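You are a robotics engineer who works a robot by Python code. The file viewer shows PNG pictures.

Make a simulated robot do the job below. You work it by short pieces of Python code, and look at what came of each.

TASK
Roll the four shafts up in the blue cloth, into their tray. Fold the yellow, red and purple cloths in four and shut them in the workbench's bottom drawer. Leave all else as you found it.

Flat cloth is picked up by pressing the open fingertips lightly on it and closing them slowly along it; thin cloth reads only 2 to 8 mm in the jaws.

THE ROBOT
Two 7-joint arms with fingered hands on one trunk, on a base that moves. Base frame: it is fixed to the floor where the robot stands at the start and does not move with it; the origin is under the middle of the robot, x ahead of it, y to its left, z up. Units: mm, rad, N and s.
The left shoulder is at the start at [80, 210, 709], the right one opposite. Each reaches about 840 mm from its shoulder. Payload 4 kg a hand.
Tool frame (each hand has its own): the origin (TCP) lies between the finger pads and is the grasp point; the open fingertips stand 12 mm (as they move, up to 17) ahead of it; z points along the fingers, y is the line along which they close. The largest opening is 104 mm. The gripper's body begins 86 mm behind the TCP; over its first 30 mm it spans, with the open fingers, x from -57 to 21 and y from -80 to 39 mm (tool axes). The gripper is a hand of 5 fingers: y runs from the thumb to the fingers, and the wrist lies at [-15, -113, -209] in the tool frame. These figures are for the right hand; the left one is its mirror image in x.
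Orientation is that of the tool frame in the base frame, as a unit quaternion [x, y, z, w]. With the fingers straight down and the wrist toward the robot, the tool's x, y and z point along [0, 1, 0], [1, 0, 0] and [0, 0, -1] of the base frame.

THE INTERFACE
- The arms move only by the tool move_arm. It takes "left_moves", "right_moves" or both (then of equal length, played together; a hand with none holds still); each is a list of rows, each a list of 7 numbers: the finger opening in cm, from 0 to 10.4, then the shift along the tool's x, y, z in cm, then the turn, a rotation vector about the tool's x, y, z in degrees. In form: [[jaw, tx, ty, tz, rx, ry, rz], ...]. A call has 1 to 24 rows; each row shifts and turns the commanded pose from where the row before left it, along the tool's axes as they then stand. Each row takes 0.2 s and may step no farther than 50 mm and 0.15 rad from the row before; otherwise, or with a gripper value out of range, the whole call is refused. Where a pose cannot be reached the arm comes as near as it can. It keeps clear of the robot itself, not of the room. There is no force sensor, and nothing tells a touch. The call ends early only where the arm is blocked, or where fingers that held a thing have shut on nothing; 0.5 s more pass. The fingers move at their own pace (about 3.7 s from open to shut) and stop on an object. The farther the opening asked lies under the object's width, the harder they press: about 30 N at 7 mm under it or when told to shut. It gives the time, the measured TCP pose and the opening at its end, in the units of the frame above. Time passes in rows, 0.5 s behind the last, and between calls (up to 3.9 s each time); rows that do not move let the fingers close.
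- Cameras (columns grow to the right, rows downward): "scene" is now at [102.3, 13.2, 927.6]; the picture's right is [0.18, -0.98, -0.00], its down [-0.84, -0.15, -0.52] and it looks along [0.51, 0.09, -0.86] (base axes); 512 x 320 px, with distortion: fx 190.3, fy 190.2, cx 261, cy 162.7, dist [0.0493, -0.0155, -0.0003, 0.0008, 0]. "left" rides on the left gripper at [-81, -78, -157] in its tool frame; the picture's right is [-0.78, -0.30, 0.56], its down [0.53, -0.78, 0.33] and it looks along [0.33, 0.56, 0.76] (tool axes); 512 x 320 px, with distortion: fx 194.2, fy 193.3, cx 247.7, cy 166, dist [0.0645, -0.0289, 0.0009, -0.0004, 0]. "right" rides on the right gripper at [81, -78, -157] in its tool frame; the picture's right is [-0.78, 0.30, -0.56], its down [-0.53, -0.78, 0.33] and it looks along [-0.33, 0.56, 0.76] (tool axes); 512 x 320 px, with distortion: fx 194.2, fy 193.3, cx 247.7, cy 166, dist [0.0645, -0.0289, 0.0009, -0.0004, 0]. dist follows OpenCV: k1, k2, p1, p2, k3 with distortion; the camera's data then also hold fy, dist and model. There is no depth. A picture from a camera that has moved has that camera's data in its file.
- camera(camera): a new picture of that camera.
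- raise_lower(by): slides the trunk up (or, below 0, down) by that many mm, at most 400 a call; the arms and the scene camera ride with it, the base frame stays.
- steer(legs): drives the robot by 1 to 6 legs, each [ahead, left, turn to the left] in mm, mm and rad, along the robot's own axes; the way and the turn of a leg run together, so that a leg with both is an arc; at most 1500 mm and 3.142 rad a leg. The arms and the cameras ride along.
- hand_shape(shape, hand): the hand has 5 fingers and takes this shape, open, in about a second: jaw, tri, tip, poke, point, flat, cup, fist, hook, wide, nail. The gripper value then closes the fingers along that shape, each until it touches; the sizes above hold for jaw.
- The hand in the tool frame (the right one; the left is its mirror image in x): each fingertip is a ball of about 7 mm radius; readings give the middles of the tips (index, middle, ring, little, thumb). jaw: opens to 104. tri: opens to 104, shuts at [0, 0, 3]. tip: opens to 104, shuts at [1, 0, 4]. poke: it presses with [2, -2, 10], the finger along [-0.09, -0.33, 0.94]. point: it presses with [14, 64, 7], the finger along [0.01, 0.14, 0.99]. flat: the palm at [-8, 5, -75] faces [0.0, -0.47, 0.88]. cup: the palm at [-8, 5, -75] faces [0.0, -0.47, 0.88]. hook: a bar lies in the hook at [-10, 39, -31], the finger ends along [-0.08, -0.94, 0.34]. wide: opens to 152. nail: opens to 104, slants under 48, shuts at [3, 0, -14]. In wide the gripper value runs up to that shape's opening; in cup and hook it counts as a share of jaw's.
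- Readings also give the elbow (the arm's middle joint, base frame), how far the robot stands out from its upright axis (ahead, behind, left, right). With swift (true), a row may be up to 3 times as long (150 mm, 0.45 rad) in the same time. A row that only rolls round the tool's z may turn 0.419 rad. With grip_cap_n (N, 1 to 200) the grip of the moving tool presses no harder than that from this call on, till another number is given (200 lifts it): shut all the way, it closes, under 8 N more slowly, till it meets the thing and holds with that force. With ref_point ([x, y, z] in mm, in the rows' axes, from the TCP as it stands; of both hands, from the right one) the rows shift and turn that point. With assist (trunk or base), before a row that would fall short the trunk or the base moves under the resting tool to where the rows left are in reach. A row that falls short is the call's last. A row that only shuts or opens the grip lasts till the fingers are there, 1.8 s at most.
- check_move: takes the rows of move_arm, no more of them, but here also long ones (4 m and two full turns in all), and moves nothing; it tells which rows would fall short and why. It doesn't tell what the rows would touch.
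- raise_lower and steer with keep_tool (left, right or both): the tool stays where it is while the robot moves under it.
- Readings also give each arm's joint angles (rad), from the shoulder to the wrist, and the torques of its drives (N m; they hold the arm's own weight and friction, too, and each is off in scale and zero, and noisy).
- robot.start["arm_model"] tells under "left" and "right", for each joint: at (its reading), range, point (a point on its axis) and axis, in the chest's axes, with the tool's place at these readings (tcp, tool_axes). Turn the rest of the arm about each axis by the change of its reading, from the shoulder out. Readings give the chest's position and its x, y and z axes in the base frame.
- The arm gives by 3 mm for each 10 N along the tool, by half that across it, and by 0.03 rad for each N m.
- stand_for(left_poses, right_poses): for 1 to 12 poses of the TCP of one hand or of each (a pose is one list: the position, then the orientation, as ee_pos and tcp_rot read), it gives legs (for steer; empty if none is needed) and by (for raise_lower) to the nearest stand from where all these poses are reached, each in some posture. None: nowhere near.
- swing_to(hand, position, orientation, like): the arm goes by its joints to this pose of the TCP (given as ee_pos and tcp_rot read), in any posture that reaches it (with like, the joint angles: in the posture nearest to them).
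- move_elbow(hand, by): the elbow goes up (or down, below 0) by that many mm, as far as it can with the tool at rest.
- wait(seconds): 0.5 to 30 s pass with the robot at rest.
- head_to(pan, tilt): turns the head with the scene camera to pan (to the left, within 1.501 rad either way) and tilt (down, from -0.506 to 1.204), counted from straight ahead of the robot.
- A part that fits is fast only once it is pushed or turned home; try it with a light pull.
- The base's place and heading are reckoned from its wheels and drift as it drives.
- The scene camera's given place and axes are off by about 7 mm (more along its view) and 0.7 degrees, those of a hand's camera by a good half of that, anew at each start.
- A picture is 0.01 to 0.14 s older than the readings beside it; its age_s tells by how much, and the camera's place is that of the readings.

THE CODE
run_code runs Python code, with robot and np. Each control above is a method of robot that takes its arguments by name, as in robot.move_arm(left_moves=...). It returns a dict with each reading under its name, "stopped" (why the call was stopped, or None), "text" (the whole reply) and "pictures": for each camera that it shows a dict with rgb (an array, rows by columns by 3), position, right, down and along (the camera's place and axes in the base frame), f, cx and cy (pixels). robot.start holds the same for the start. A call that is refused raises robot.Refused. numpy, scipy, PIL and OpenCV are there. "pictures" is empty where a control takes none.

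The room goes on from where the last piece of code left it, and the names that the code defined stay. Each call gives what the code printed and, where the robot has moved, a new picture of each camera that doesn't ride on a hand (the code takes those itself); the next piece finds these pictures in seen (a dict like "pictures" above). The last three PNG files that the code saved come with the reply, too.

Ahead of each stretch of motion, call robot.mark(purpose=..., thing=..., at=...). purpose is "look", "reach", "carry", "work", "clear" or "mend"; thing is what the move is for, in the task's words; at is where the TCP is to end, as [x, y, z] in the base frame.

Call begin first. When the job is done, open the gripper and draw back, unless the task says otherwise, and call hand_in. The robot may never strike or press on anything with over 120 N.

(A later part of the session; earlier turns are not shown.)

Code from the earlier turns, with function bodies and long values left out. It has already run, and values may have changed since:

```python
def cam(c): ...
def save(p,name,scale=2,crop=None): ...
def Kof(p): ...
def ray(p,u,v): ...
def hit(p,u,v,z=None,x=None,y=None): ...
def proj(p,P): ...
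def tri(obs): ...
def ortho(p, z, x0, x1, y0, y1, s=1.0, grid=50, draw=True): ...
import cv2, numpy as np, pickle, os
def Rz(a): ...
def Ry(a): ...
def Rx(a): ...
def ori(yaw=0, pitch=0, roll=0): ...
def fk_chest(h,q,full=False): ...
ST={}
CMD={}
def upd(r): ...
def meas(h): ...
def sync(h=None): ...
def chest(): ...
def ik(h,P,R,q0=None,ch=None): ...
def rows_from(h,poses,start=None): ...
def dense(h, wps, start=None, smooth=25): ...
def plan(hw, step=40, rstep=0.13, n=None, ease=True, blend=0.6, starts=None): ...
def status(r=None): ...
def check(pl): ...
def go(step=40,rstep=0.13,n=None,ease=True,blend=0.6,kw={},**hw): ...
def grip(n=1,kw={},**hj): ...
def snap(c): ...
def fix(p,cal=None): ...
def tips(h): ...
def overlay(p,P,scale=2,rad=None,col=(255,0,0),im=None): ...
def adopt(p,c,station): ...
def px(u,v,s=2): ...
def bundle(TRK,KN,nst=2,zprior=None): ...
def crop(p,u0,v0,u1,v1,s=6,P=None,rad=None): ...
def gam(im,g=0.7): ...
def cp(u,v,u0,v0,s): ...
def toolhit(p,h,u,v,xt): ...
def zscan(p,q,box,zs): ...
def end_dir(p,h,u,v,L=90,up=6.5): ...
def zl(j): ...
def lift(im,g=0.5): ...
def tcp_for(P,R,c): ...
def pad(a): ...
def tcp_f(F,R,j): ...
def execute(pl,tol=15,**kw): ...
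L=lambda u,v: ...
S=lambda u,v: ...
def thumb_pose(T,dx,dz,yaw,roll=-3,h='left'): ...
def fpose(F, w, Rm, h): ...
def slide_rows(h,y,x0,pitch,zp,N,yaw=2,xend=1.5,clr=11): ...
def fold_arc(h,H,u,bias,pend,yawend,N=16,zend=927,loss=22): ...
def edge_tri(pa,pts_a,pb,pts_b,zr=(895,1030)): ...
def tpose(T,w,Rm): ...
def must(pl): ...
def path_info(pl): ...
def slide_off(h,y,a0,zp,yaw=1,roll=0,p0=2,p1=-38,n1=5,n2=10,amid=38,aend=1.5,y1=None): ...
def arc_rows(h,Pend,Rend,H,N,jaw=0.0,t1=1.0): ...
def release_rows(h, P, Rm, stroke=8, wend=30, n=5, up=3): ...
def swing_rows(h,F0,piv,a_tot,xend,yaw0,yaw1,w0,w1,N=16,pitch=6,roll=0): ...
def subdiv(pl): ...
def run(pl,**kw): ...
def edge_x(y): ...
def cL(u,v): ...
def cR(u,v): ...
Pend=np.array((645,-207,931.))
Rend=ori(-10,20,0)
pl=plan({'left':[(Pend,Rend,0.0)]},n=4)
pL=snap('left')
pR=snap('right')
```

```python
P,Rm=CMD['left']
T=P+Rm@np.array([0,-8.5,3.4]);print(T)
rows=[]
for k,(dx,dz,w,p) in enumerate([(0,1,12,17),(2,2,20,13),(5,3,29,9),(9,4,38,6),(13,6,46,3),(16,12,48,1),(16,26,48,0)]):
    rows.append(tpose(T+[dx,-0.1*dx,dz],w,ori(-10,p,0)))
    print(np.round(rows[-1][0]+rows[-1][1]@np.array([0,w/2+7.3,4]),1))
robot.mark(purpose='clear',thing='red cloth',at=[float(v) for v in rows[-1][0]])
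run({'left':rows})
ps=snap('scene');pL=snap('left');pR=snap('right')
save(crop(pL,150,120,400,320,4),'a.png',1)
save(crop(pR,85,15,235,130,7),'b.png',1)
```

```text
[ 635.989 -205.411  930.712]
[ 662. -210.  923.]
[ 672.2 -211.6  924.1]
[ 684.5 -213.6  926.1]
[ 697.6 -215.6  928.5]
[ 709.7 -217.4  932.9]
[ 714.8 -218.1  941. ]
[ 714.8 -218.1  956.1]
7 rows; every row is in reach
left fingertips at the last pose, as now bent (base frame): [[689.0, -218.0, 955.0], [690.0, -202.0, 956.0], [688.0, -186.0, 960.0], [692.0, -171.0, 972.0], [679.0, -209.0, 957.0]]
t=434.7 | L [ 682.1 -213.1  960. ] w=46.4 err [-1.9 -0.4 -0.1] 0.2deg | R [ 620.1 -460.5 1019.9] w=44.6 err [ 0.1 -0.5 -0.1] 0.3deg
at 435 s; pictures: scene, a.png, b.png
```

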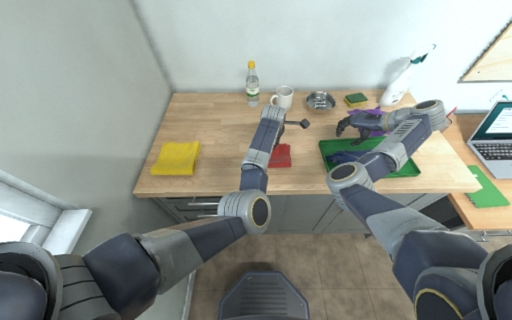

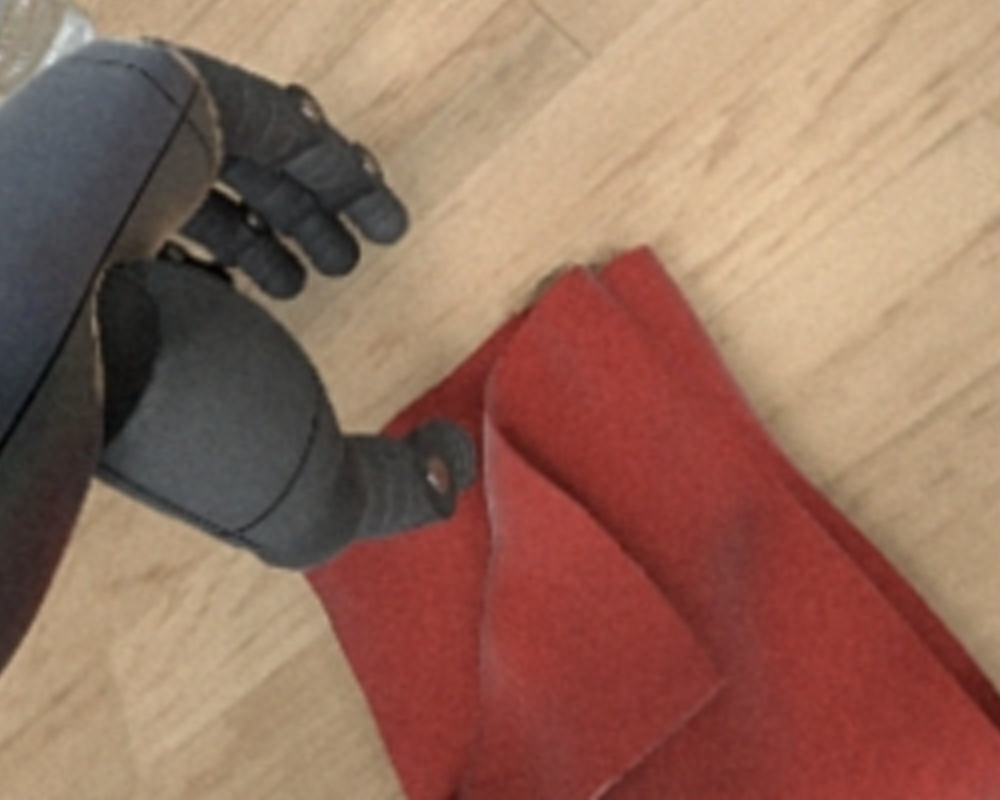

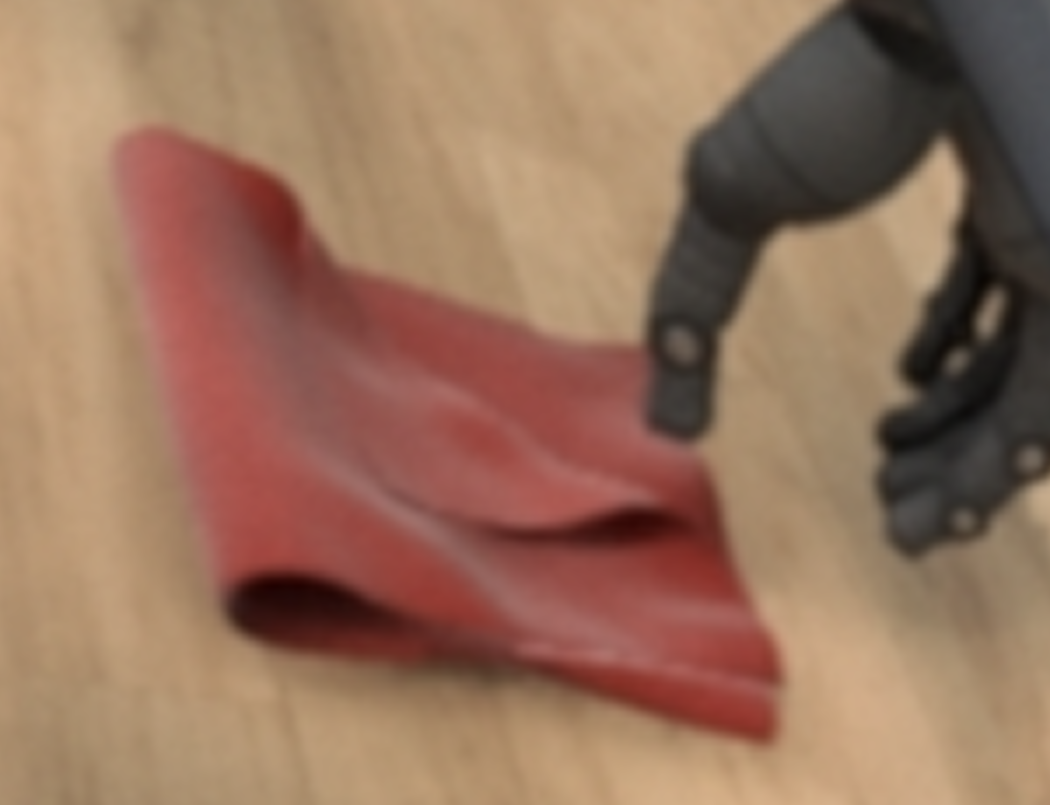

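```python
save(ortho(pL,920,520,720,-300,-100,s=4,grid=20),'a.png',1)
save(ortho(pR,920,520,720,-300,-100,s=4,grid=20),'b.png',1)
def cL(u,v): return (150+(u+.5)/4-.5,120+(v+.5)/4-.5)
def cR(u,v): return (85+(u+.5)/7-.5,15+(v+.5)/7-.5)
print(edge_tri(pL,[cL(720,683),cL(680,620),cL(630,560),cL(570,497),cL(520,455),cL(490,420)],pR,[cR(*p) for p in [(370,470),(420,510),(480,530),(540,527),(590,510),(640,500),(670,510),(690,530)]],zr=(905,960)))
save(pL,'c.png',2)
```

```text
[(array([ 591.9, -223.9,  927. ]), 0.1), (array([ 604.4, -222.4,  921.5]), 0.1), (array([ 618.6, -220.4,  922.5]), 0.1), (array([ 634.1, -219.7,  933.5]), 0.0), (array([ 647.6, -215.2,  935.5]), 0.0), (array([ 661.7, -210.2,  927.5]), 0.0)]
at 435 s; pictures: a.png, b.png, c.png
```

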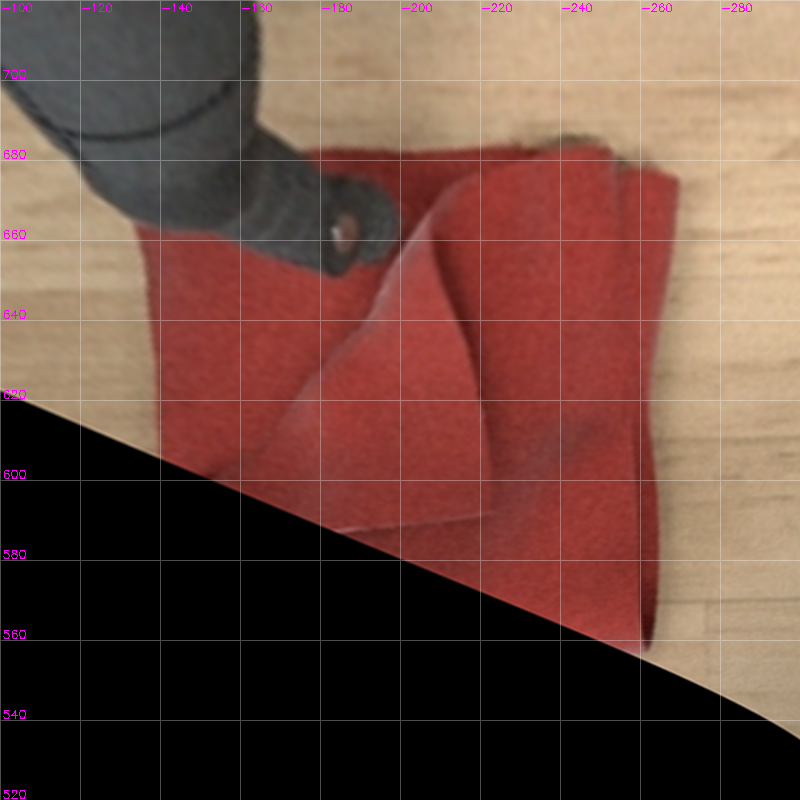

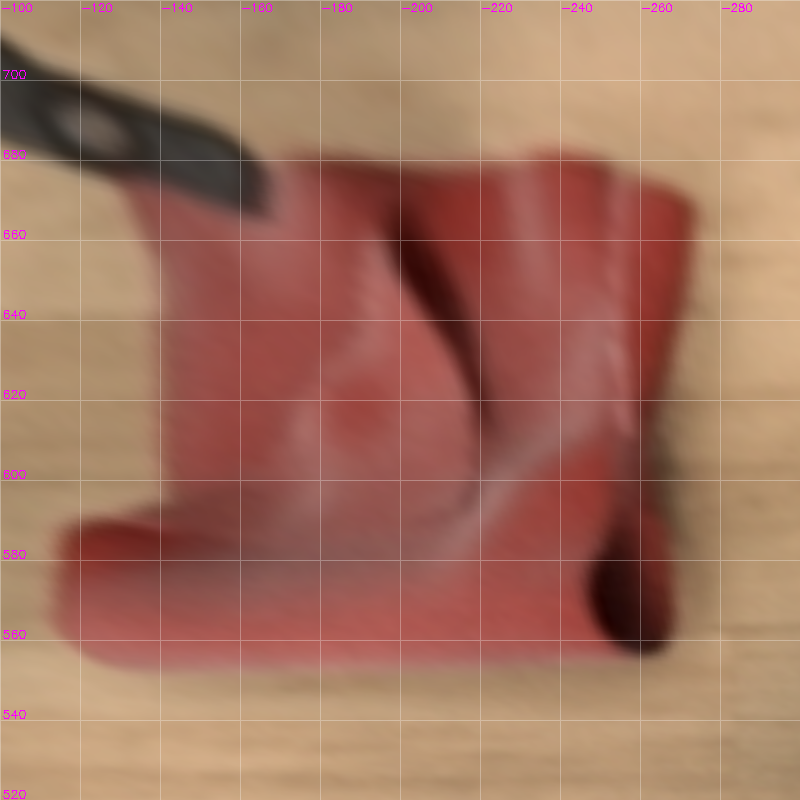

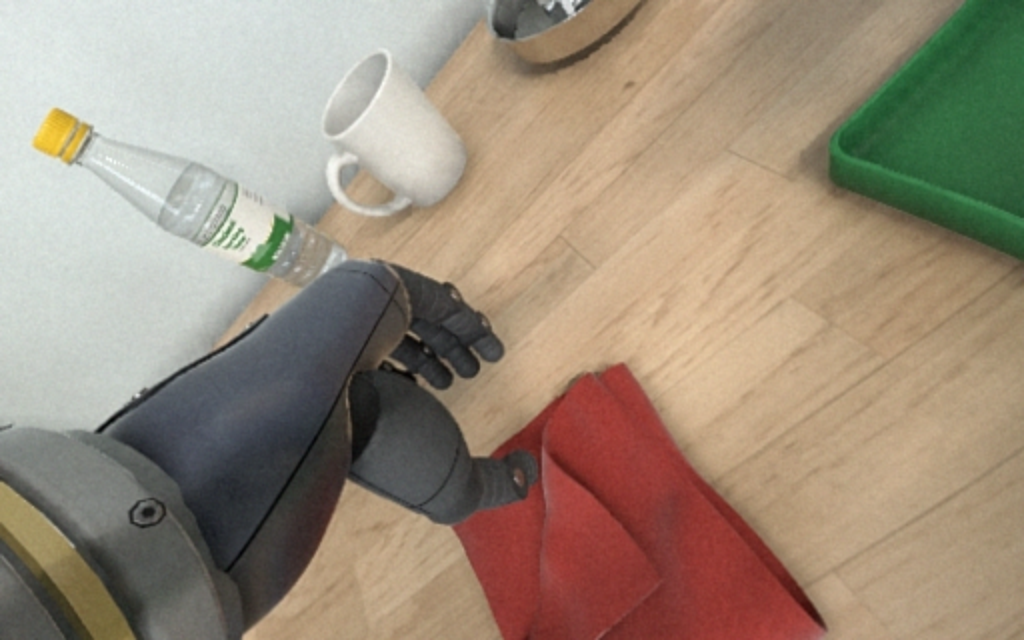

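```python
Rs=ori(-78,22,0)
app=plan({'left':[fpose((640,-250,958),66,ori(-70,18,0),'left'),fpose((634,-240,934),70,Rs,'left')]},n=10)['left']
pts=[(634,-232,930),(634,-224,929.5),(635,-216,929.5),(636,-208,930),(637,-200,931),(639,-191,933),(641,-181,936),(644,-170,940),(647,-158,945),(650,-146,951),(652,-136,958)]
sw=[fpose(p,70,Rs,'left') for p in pts]
pl=subdiv({'left':app+sw})
for P,R_,j in pl['left'][:12]:
    print(np.round(P+R_@np.array([0,j*5+7.3,4])),np.round(P+R_@np.array([0,-j*5-8.5,3.4])))
check(pl);
```

```text
[ 711. -220.  956.] [ 648. -205.  958.]
[ 704. -225.  957.] [ 641. -201.  961.]
[ 696. -230.  957.] [ 635. -196.  965.]
[ 687. -234.  958.] [ 629. -192.  968.]
[ 677. -238.  958.] [ 625. -188.  972.]
[ 667. -242.  958.] [ 620. -184.  975.]
[ 656. -246.  958.] [ 617. -181.  979.]
[ 645. -249.  957.] [ 614. -178.  982.]
[ 637. -245.  945.] [ 616. -169.  974.]
[ 634. -240.  934.] [ 618. -162.  967.]
[ 634. -232.  930.] [ 618. -154.  963.]
[ 634. -224.  930.] [ 618. -146.  962.]
21 rows; every row is in reach
left fingertips at the last pose, as now bent (base frame): [[643.0, -128.0, 962.0], [659.0, -124.0, 962.0], [676.0, -123.0, 965.0], [691.0, -125.0, 976.0], [637.0, -70.0, 986.0]]
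at 435 s; pictures: scene
```

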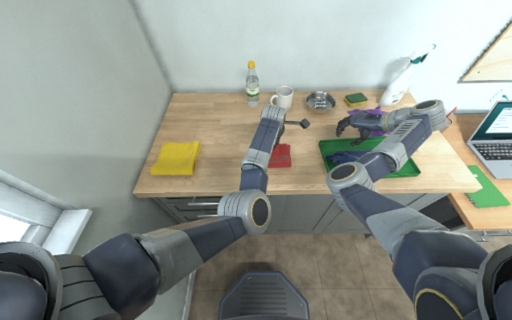

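```python
robot.mark(purpose='mend',thing='red cloth',at=[float(v) for v in pl['left'][-1][0]])
rest=pl['left'][17:]
run({'left':pl['left'][:17]})
ps=snap('scene');pL=snap('left');pR=snap('right')
save(crop(pL,150,90,400,320,4),'a.png',1)
save(crop(pR,85,15,235,130,7),'b.png',1)
```

```text
17 rows; every row is in reach
left fingertips at the last pose, as now bent (base frame): [[632.0, -173.0, 940.0], [648.0, -169.0, 940.0], [665.0, -168.0, 943.0], [680.0, -170.0, 954.0], [626.0, -115.0, 964.0]]
t=439.0 | L [ 631.8 -144.2  955.4] w=69.1 err [-1.4 -0.1 -0.2] 0.3deg | R [ 620.1 -460.4 1019.6] w=44.6 err [ 0.1 -0.4 -0.4] 0.3deg
at 439 s; pictures: scene, a.png, b.png
```

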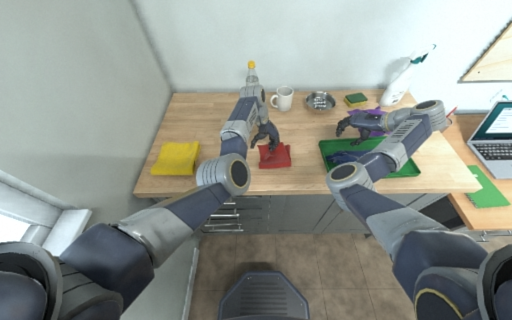

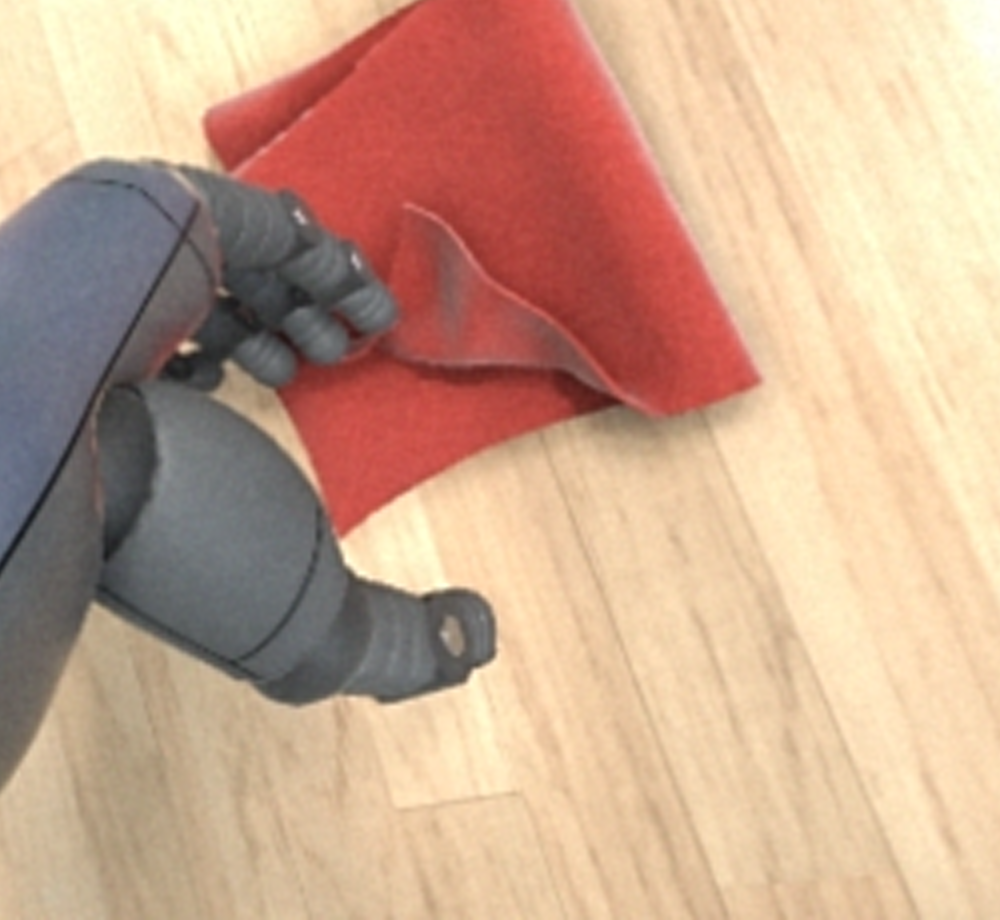

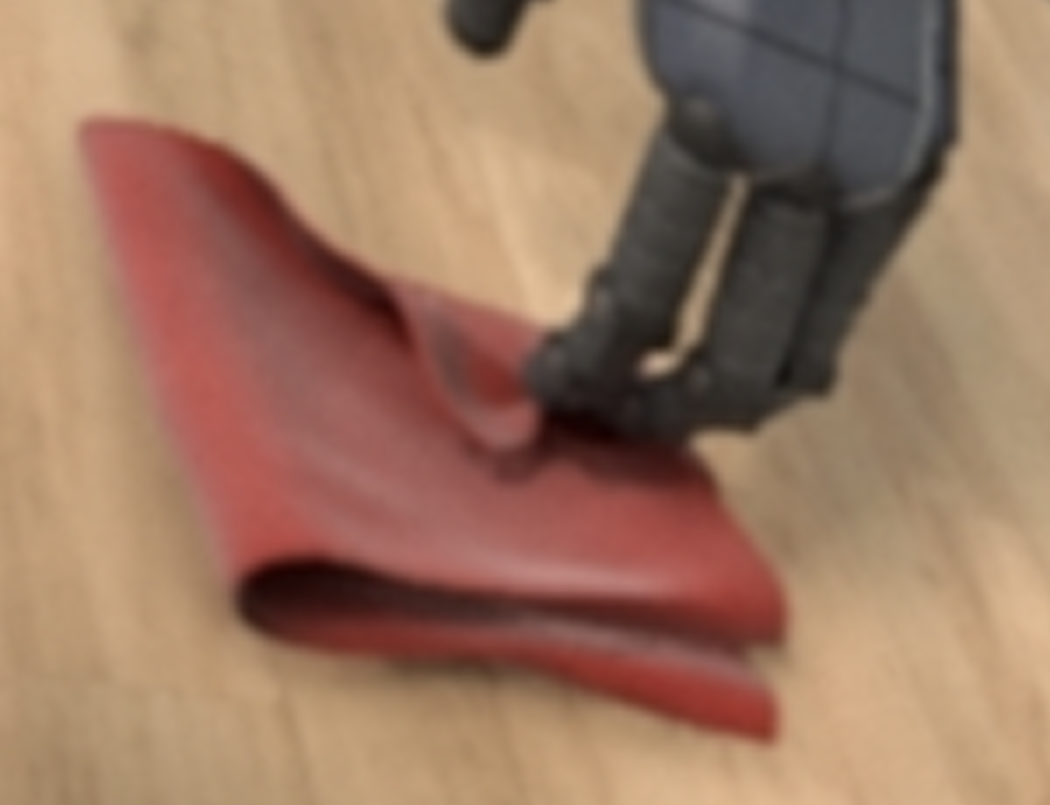

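```python
save(np.hstack([ortho(pL,924,520,720,-290,-90,s=3,grid=20),ortho(pR,924,520,720,-290,-90,s=3,grid=20)]),'a.png',1)
def cL(u,v): return (150+(u+.5)/4-.5,90+(v+.5)/4-.5)
def cR(u,v): return (85+(u+.5)/7-.5,15+(v+.5)/7-.5)
print(tri([(pL,*cL(406,205)),(pR,*cR(520,452))]))
print(edge_tri(pL,[cL(406,205),cL(450,232),cL(490,278),cL(540,312),cL(580,345),cL(625,400)],pR,[cR(*p) for p in [(530,448),(500,448),(465,425),(430,370),(405,310),(380,280),(330,245),(280,195),(230,150)]],zr=(905,960)))
print(tips('left') if callable(tips) else '')
```

```text
(array([ 617.501, -205.859,  931.523]), array([2., 2.]))
[(array([ 615.6, -205.5,  931. ]), 0.2), (array([ 605.9, -193.3,  932. ]), 0.0), (array([ 597.9, -176.5,  939. ]), 0.0), (array([ 589.1, -164.1,  938. ]), 0.1), (array([ 583.1, -153.2,  936. ]), 0.0), (array([ 578.3, -137.1,  931.5]), 0.1)]
[[ 633.895 -182.341  935.636]
 [ 650.816 -178.262  935.933]
 [ 667.551 -176.19   939.873]
 [ 683.893 -179.923  951.14 ]
 [ 622.885 -103.34   969.379]]
at 439 s; pictures: a.png
```

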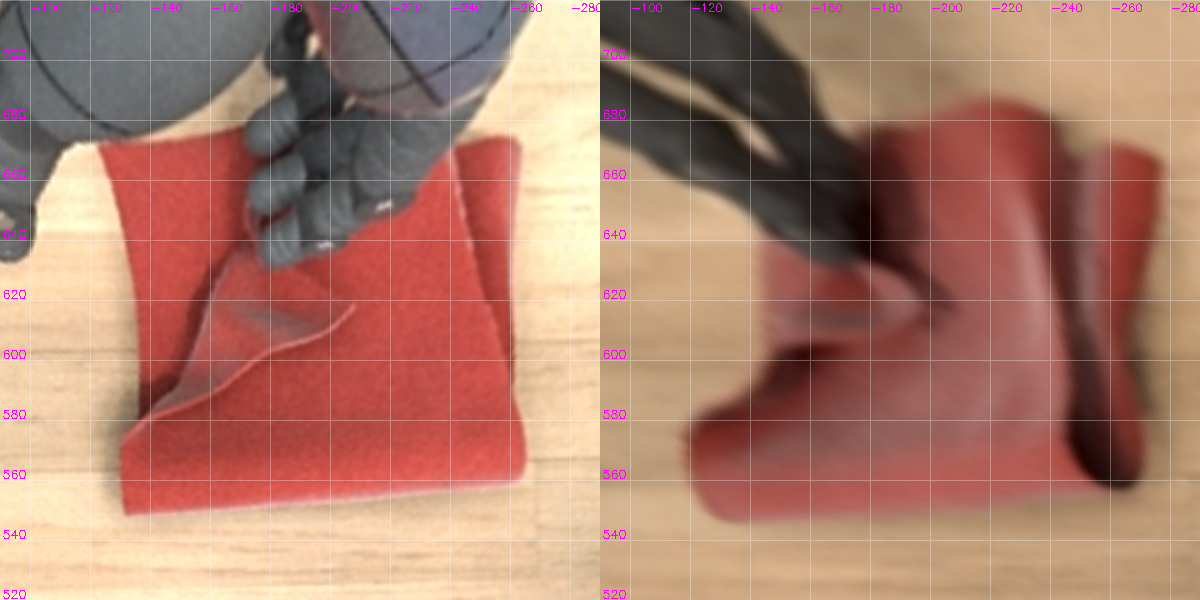

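```python
pts=[(643,-172,937),(645,-163,939),(647,-154,943),(649,-145,950),(650,-138,960)]
rows=[fpose(p,70,Rs,'left') for p in pts]
robot.mark(purpose='mend',thing='red cloth',at=[float(v) for v in rows[-1][0]])
run({'left':rows})
ps=snap('scene');pL=snap('left');pR=snap('right')
save(crop(pL,150,40,400,290,4),'a.png',1)
save(crop(pR,85,15,235,130,7),'b.png',1)
save(np.hstack([ortho(pL,922,520,720,-290,-90,s=3,grid=20),ortho(pR,922,520,720,-290,-90,s=3,grid=20)]),'c.png',1)
```

```text
5 rows; every row is in reach
left fingertips at the last pose, as now bent (base frame): [[643.0, -140.0, 960.0], [659.0, -136.0, 960.0], [676.0, -134.0, 963.0], [692.0, -137.0, 975.0], [632.0, -62.0, 993.0]]
t=440.5 | L [ 640.8 -101.3  979.5] w=69.1 err [-1.4 -0.2 -0.1] 0.2deg | R [ 620.  -460.3 1019.5] w=44.6 err [ 0.  -0.3 -0.5] 0.3deg
at 440 s; pictures: scene, a.png, b.png, c.png
```

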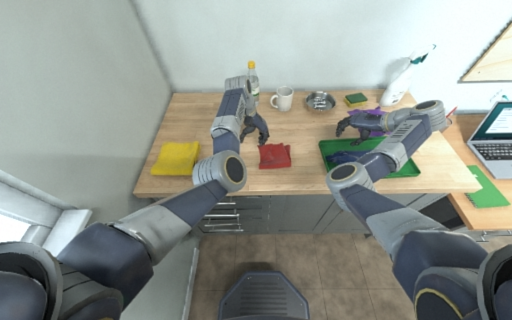

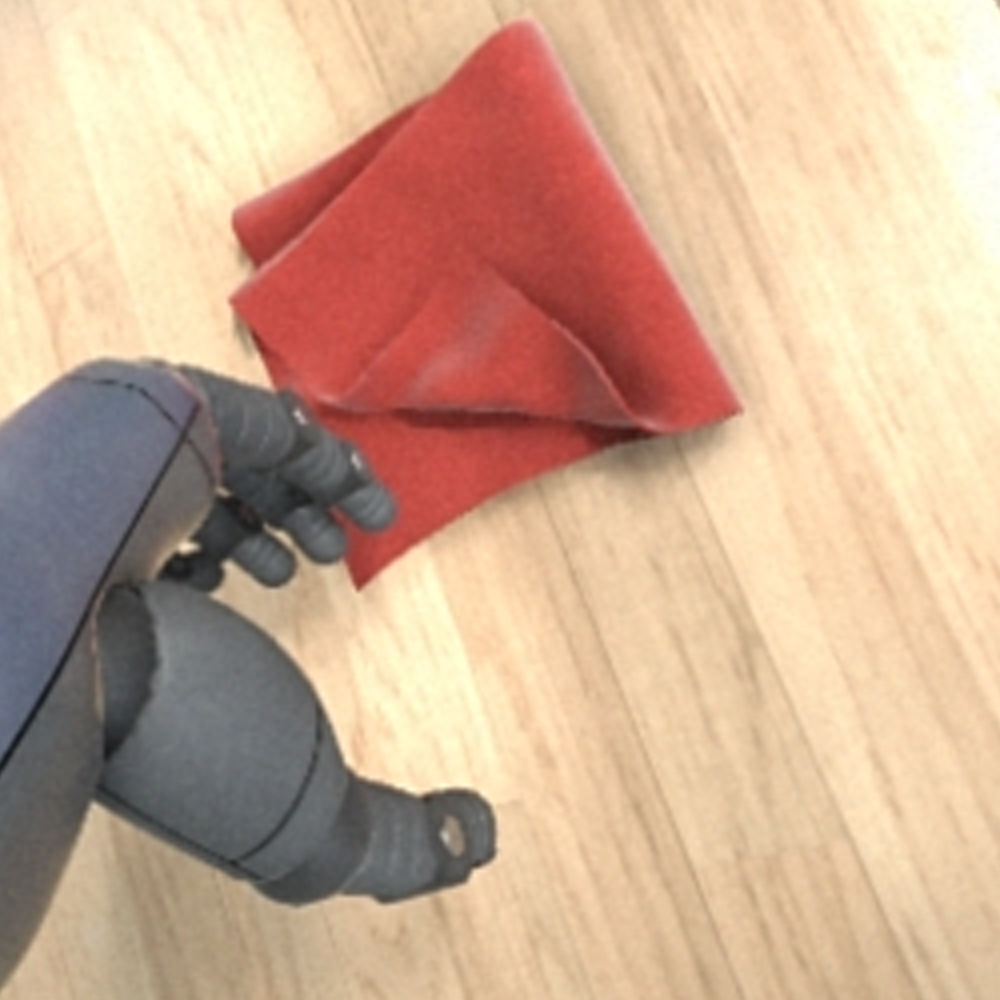

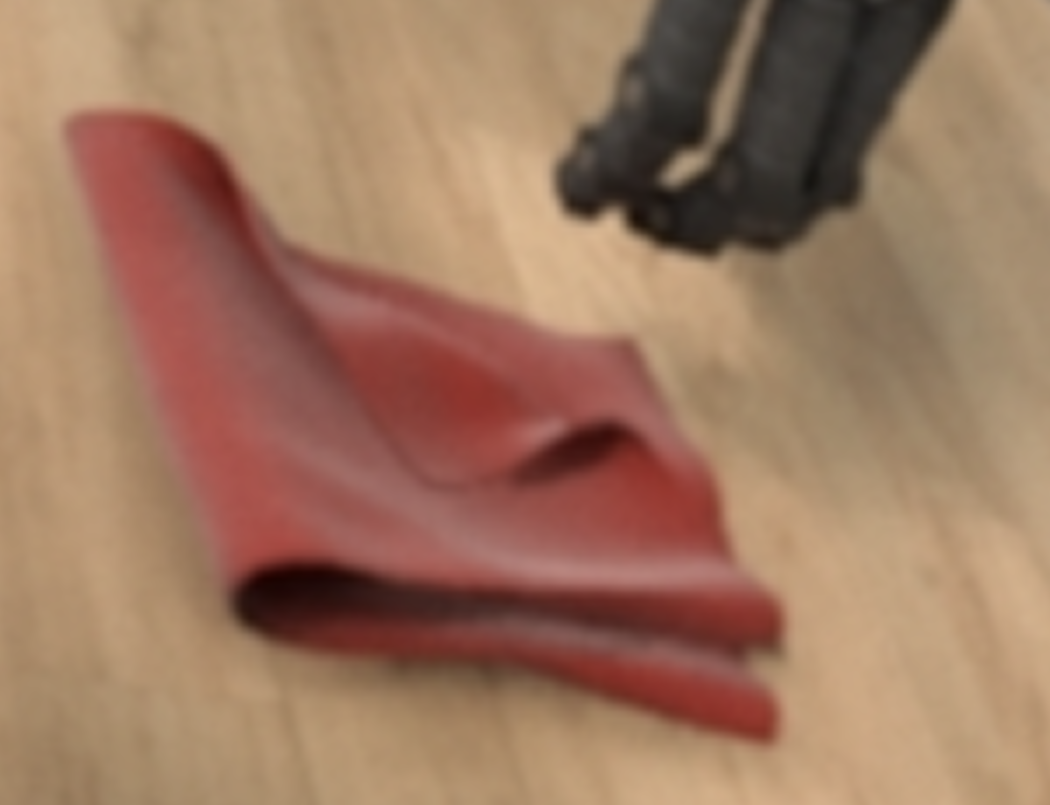

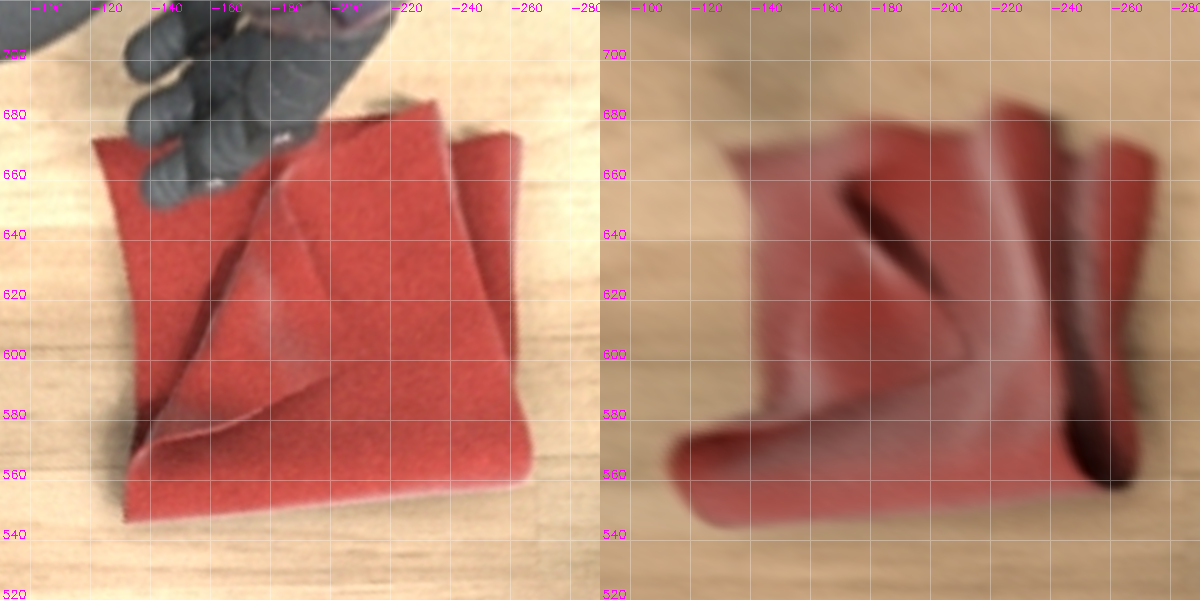

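```python
zp=921.5;yy=-205
app=plan({'left':[fpose((590,-198,962),48,ori(-12,8,-1),'left'),fpose((578,yy,936),44,ori(0,5,-2),'left')]},n=10)['left']
prs=[fpose((577,yy,926),44,ori(1,5,-2),'left'),fpose((576,yy,zp),44,ori(1,5,-2),'left')]
drag=[fpose((x,yy,zp),44,ori(1,5,-2),'left') for x in (568,553,537,521,507,edge_x(yy)+41)]
pl={'left':app+prs+drag}
for P,R_,j in pl['left'][:11]:
    print(np.round(P+R_@np.array([0,j*5+7.3,4])),np.round(P+R_@np.array([0,-j*5-8.5,3.4])))
robot.mark(purpose='mend',thing='red cloth',at=[float(v) for v in drag[-1][0]])
run(pl)
ps=snap('scene');pL=snap('left');pR=snap('right')
save(np.vstack([pL['rgb'],pR['rgb']]),'c.png',2)
save(np.hstack([ortho(pL,920,420,620,-290,-90,s=3,grid=20),ortho(pR,920,420,620,-290,-90,s=3,grid=20)]),'b.png',1)
```

```text
[ 647. -143.  960.] [625. -68. 991.]
[ 642. -152.  961.] [609. -83. 988.]
[ 635. -160.  961.] [593. -99. 985.]
[ 628. -168.  962.] [ 579. -115.  982.]
[ 620. -176.  962.] [ 565. -132.  979.]
[ 611. -183.  962.] [ 552. -149.  977.]
[ 602. -190.  962.] [ 540. -166.  974.]
[ 591. -197.  960.] [ 530. -183.  970.]
[ 582. -202.  945.] [ 522. -198.  952.]
[ 578. -205.  936.] [ 518. -205.  942.]
[ 577. -205.  926.] [ 517. -206.  932.]
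26 rows; every row is in reach
left fingertips at the last pose, as now bent (base frame): [[508.0, -211.0, 920.0], [508.0, -194.0, 920.0], [508.0, -177.0, 923.0], [510.0, -162.0, 935.0], [423.0, -207.0, 929.0]]
t=443.5 | L [ 570.1 -178.9  971.8] w=50.8 err [-1.9 -0.3  0.2] 0.4deg | R [ 619.9 -460.6 1019.6] w=44.6 err [-0.1 -0.6 -0.4] 0.3deg 
t=447.3 | L [ 465.9 -205.6  928. ] w=45.0 err [-1.9 -0.2 -0. ] 0.1deg | R [ 619.8 -460.4 1019.7] w=44.6 err [-0.2 -0.4 -0.3] 0.3deg
at 447 s; pictures: scene, c.png, b.png
```

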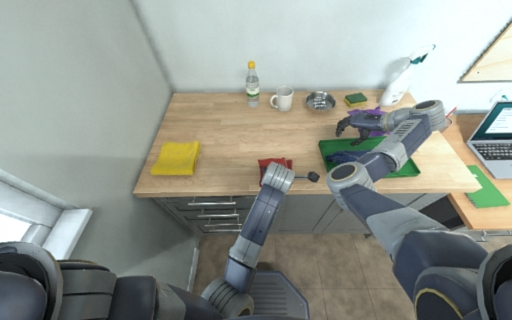

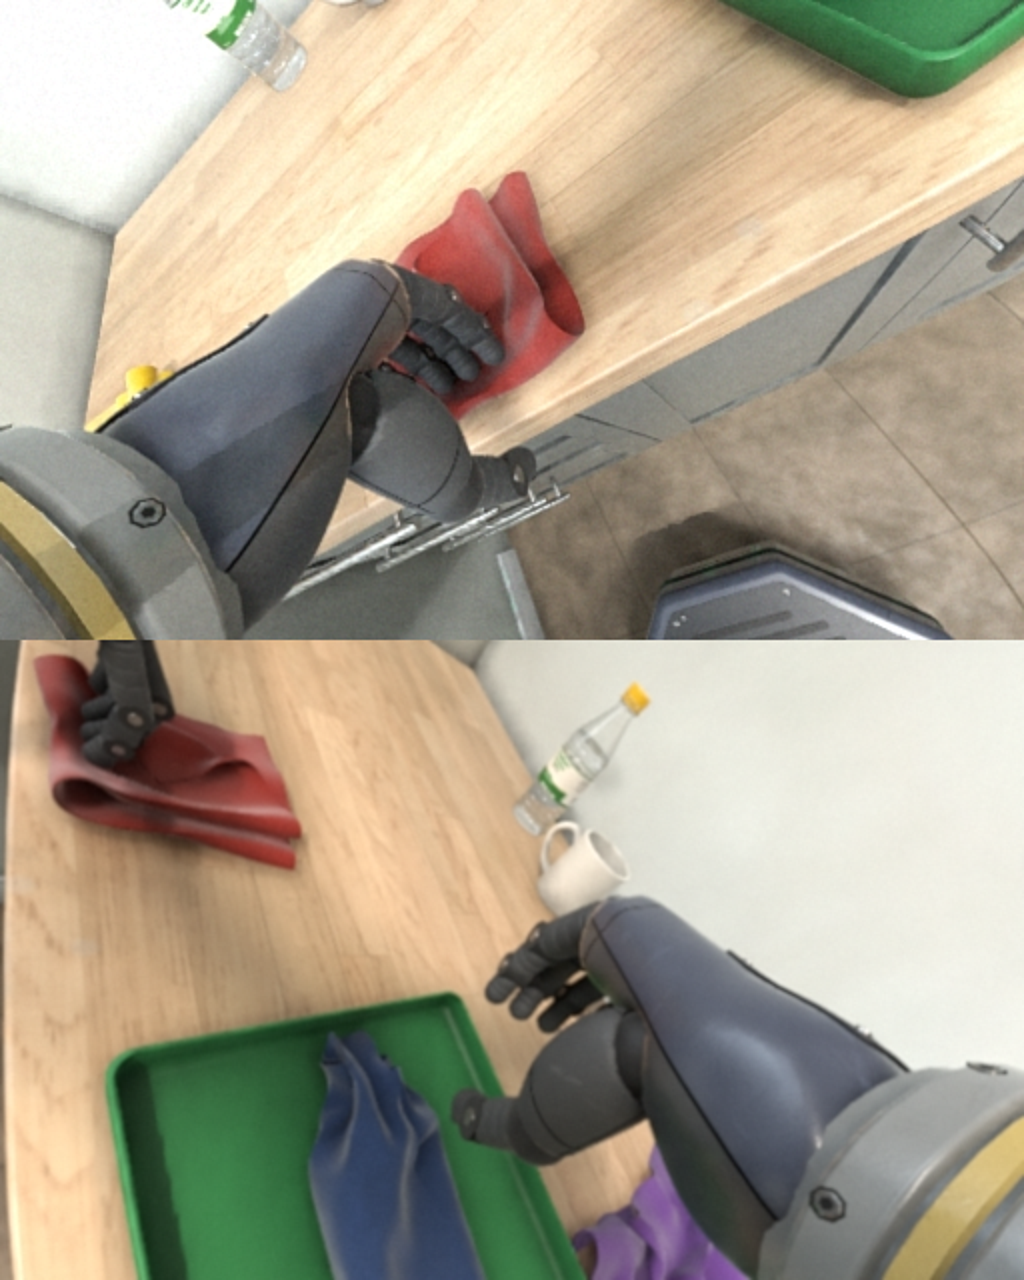

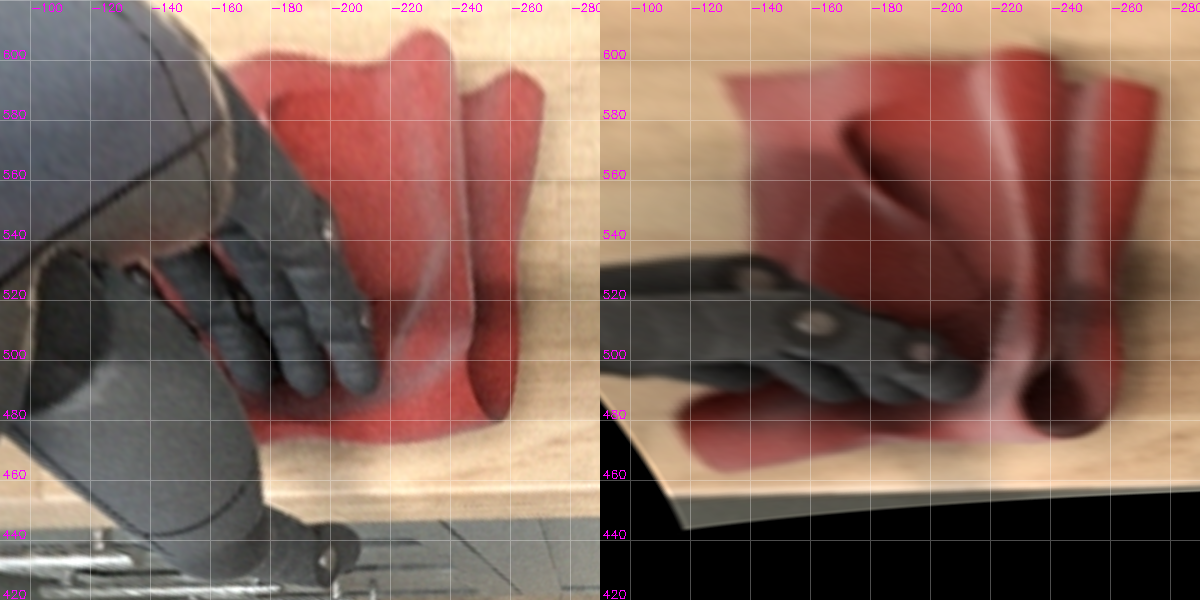

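```python
so=slide_off('left',yy,41,920.8,yaw=1,roll=-2,p0=5,p1=-38)
robot.mark(purpose='reach',thing='red cloth',at=[float(v) for v in so[-1][0]])
run({'left':so})
ps=snap('scene');pL=snap('left');pR=snap('right')
save(crop(pL,190,130,350,270,6),'a.png',1)
save(ortho(ps,912,380,680,-350,-50,s=3),'b.png',1)
print(ST['left_fingertips'])
```

```text
23 rows; every row is in reach
left fingertips at the last pose, as now bent (base frame): [[471.0, -211.0, 940.0], [471.0, -194.0, 940.0], [470.0, -177.0, 942.0], [464.0, -162.0, 953.0], [424.0, -206.0, 904.0]]
t=452.8 | L [ 445.6 -205.   924.4] w=0.0 err [-1.9  0.  -0.7] 0.3deg | R [ 620.1 -460.  1019.8] w=44.6 err [ 0.1  0.  -0.2] 0.3deg 
[[-6.8, 5.5, 4.1], [11.0, 6.2, 3.9], [27.5, -0.6, 0.6], [42.4, 1.7, -12.2], [-1.0, -8.7, 4.0]]
at 453 s; pictures: scene, a.png, b.png
```

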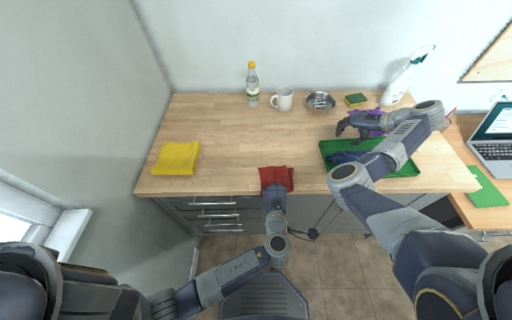

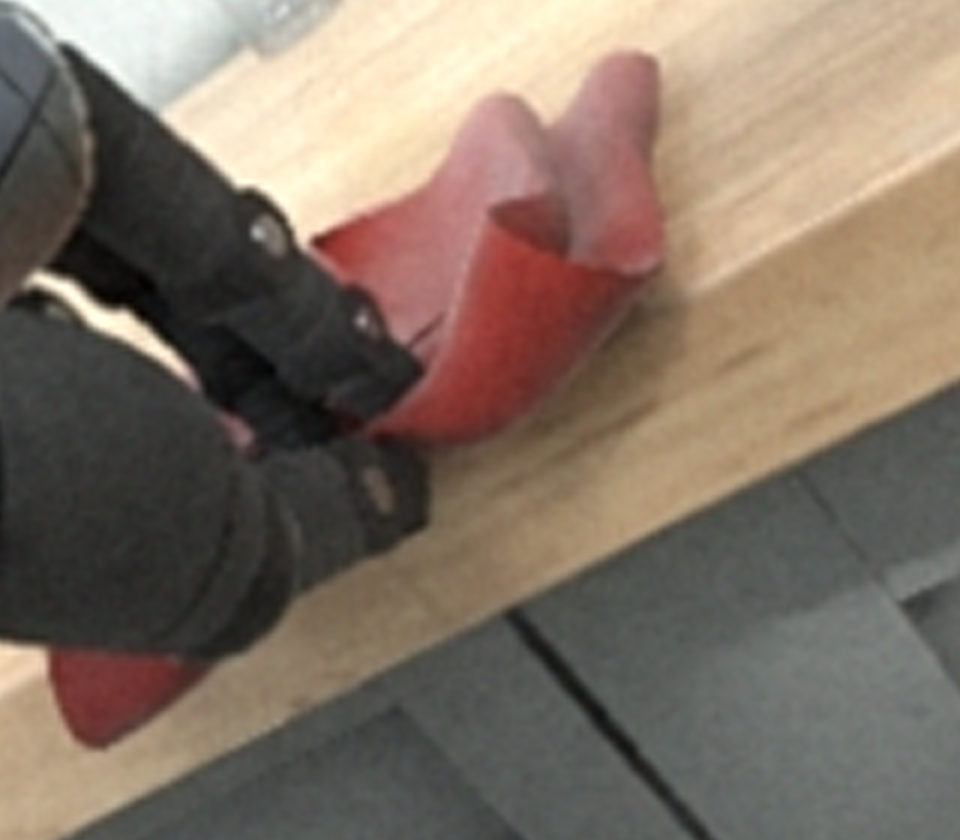

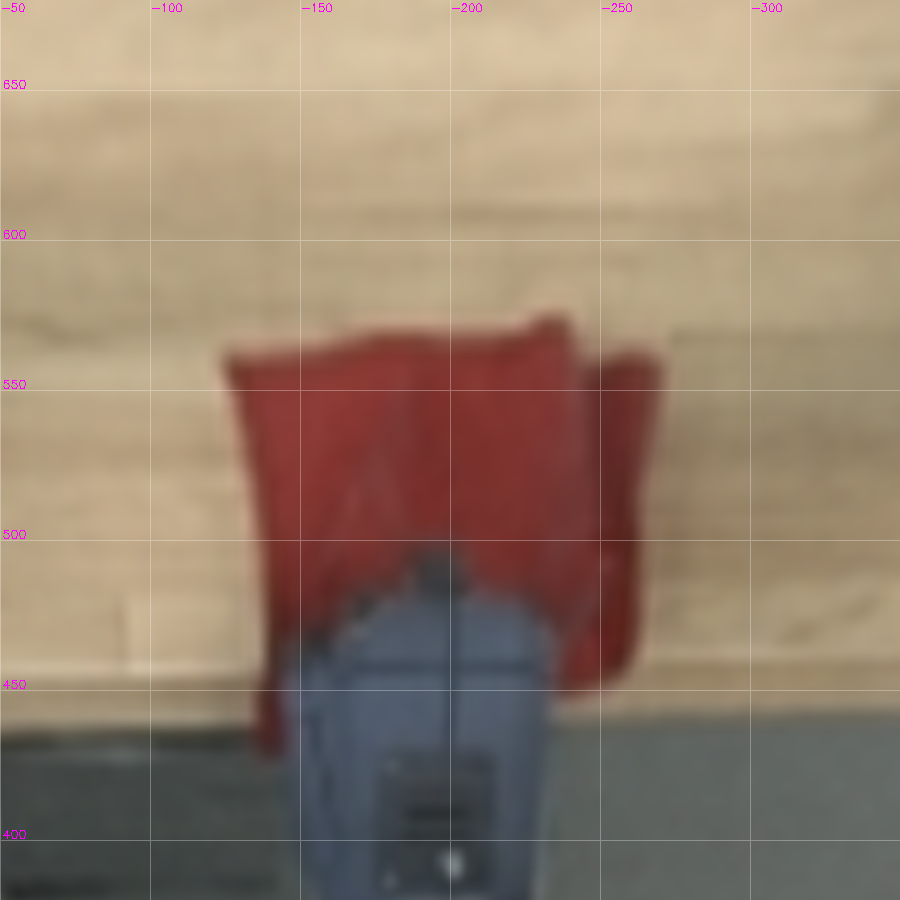

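```python
pl=plan({'left':[(np.array((468,-205,985.)),ori(1,-32,0),0.0),(np.array((530,-200,1045.)),ori(0,-18,0),0.0)]},n=9)
robot.mark(purpose='mend',thing='red cloth',at=[530,-200,1045])
run(pl)
ps=snap('scene');pL=snap('left');pR=snap('right')
save(np.vstack([pL['rgb'],pR['rgb']]),'c.png',2)
save(crop(ps,220,110,340,220,7),'b.png',1)
print(ST['left_fingertips'])
```

```text
9 rows; every row is in reach
left fingertips at the last pose, as now bent (base frame): [[535.0, -207.0, 1041.0], [535.0, -189.0, 1042.0], [529.0, -172.0, 1044.0], [527.0, -158.0, 1057.0], [521.0, -201.0, 1038.0]]
t=455.0 | L [ 529.3 -200.5 1044.2] w=0.0 err [-0.7 -0.5 -0.8] 0.2deg | R [ 620.3 -460.4 1019.5] w=44.6 err [ 0.3 -0.4 -0.5] 0.3deg 
[[-6.8, 5.5, 4.1], [11.0, 6.2, 3.9], [27.5, -0.6, 0.6], [42.4, 1.7, -12.2], [-1.0, -8.7, 4.0]]
at 456 s; pictures: scene, c.png, b.png
```

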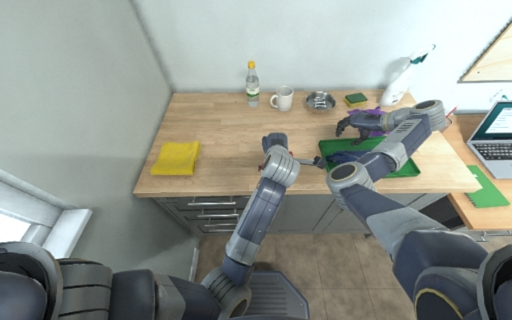

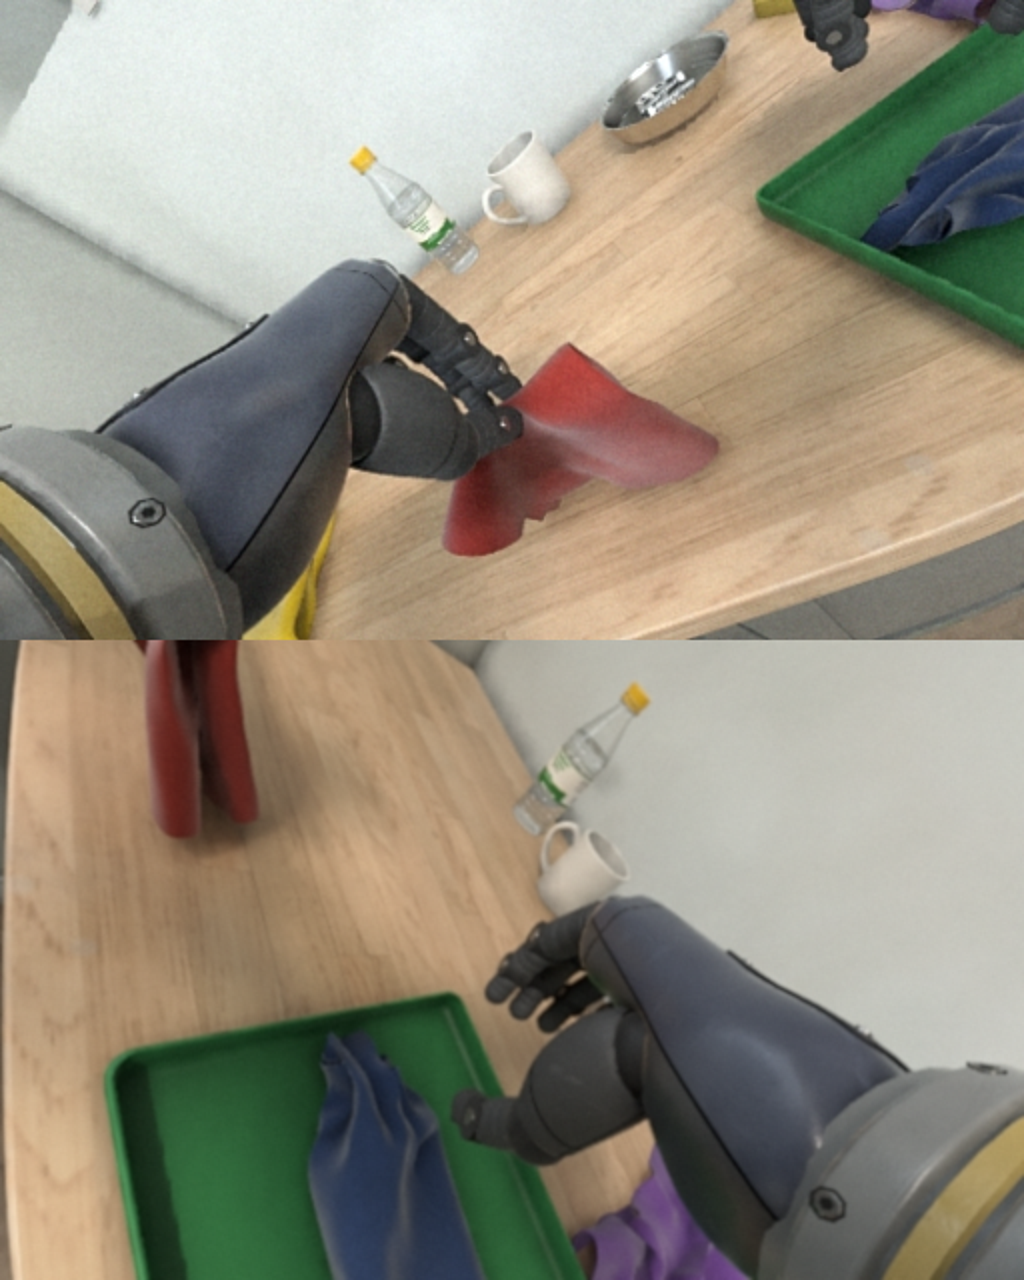

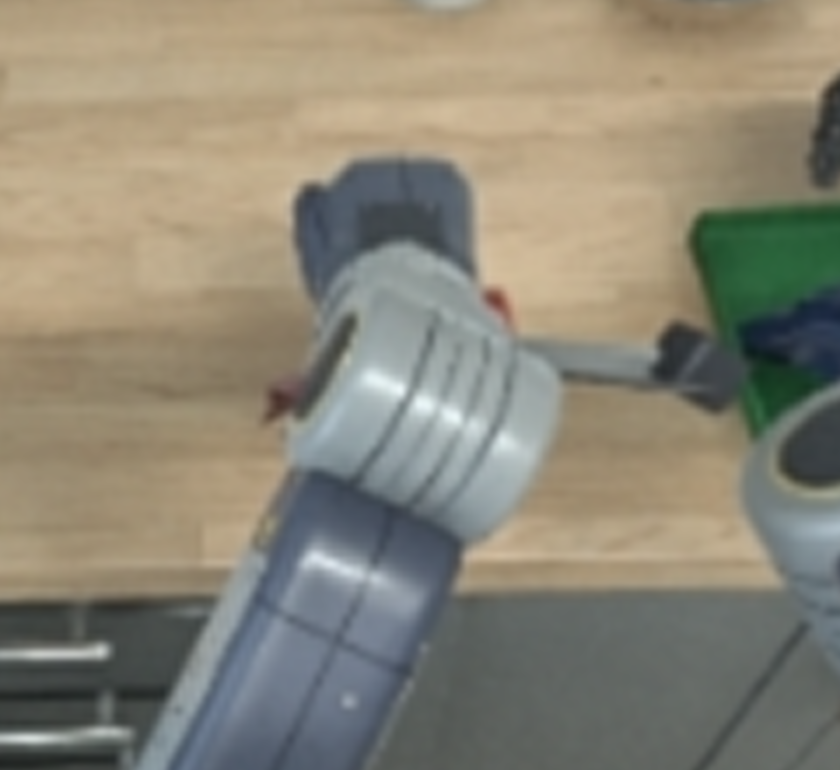

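```python
print(tri([(pL,*px(715,447)),(pR,*px(178,196))]), hit(pR,*px(245,181),y=-255))
wp=[(np.array((575,-60,1058.)),ori(0,-30,0),0.0),(np.array((615,28,1048.)),ori(0,-38,0),0.0),(np.array((565,35,1018.)),ori(0,-40,0),0.0),(np.array((500,35,970.)),ori(0,-42,0),0.0),(np.array((456,35,936.)),ori(0,-42,0),0.0),(np.array((443,35,925.)),ori(0,-42,0),0.0)]
pl=plan({'left':wp},n=22)
print(np.round([p[0] for p in pl['left']]).tolist())
check(subdiv(pl));
```

```text
(array([ 525.505, -268.669,  926.165]), array([0.5, 0.5])) [ 560.468 -255.     937.1  ]
[[533.0, -190.0, 1046.0], [540.0, -169.0, 1048.0], [547.0, -148.0, 1050.0], [553.0, -128.0, 1052.0], [560.0, -107.0, 1054.0], [566.0, -87.0, 1056.0], [574.0, -66.0, 1057.0], [582.0, -46.0, 1056.0], [590.0, -26.0, 1054.0], [599.0, -6.0, 1052.0], [607.0, 12.0, 1049.0], [605.0, 25.0, 1043.0], [592.0, 31.0, 1034.0], [573.0, 34.0, 1023.0], [555.0, 35.0, 1011.0], [538.0, 35.0, 998.0], [520.0, 35.0, 985.0], [503.0, 35.0, 972.0], [486.0, 35.0, 959.0], [468.0, 35.0, 946.0], [451.0, 35.0, 932.0], [443.0, 35.0, 925.0]]
22 rows; every row is in reach
left fingertips at the last pose, as now bent (base frame): [[449.0, 28.0, 924.0], [448.0, 46.0, 925.0], [442.0, 63.0, 924.0], [435.0, 77.0, 935.0], [438.0, 34.0, 916.0]]
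at 456 s; pictures: scene
```

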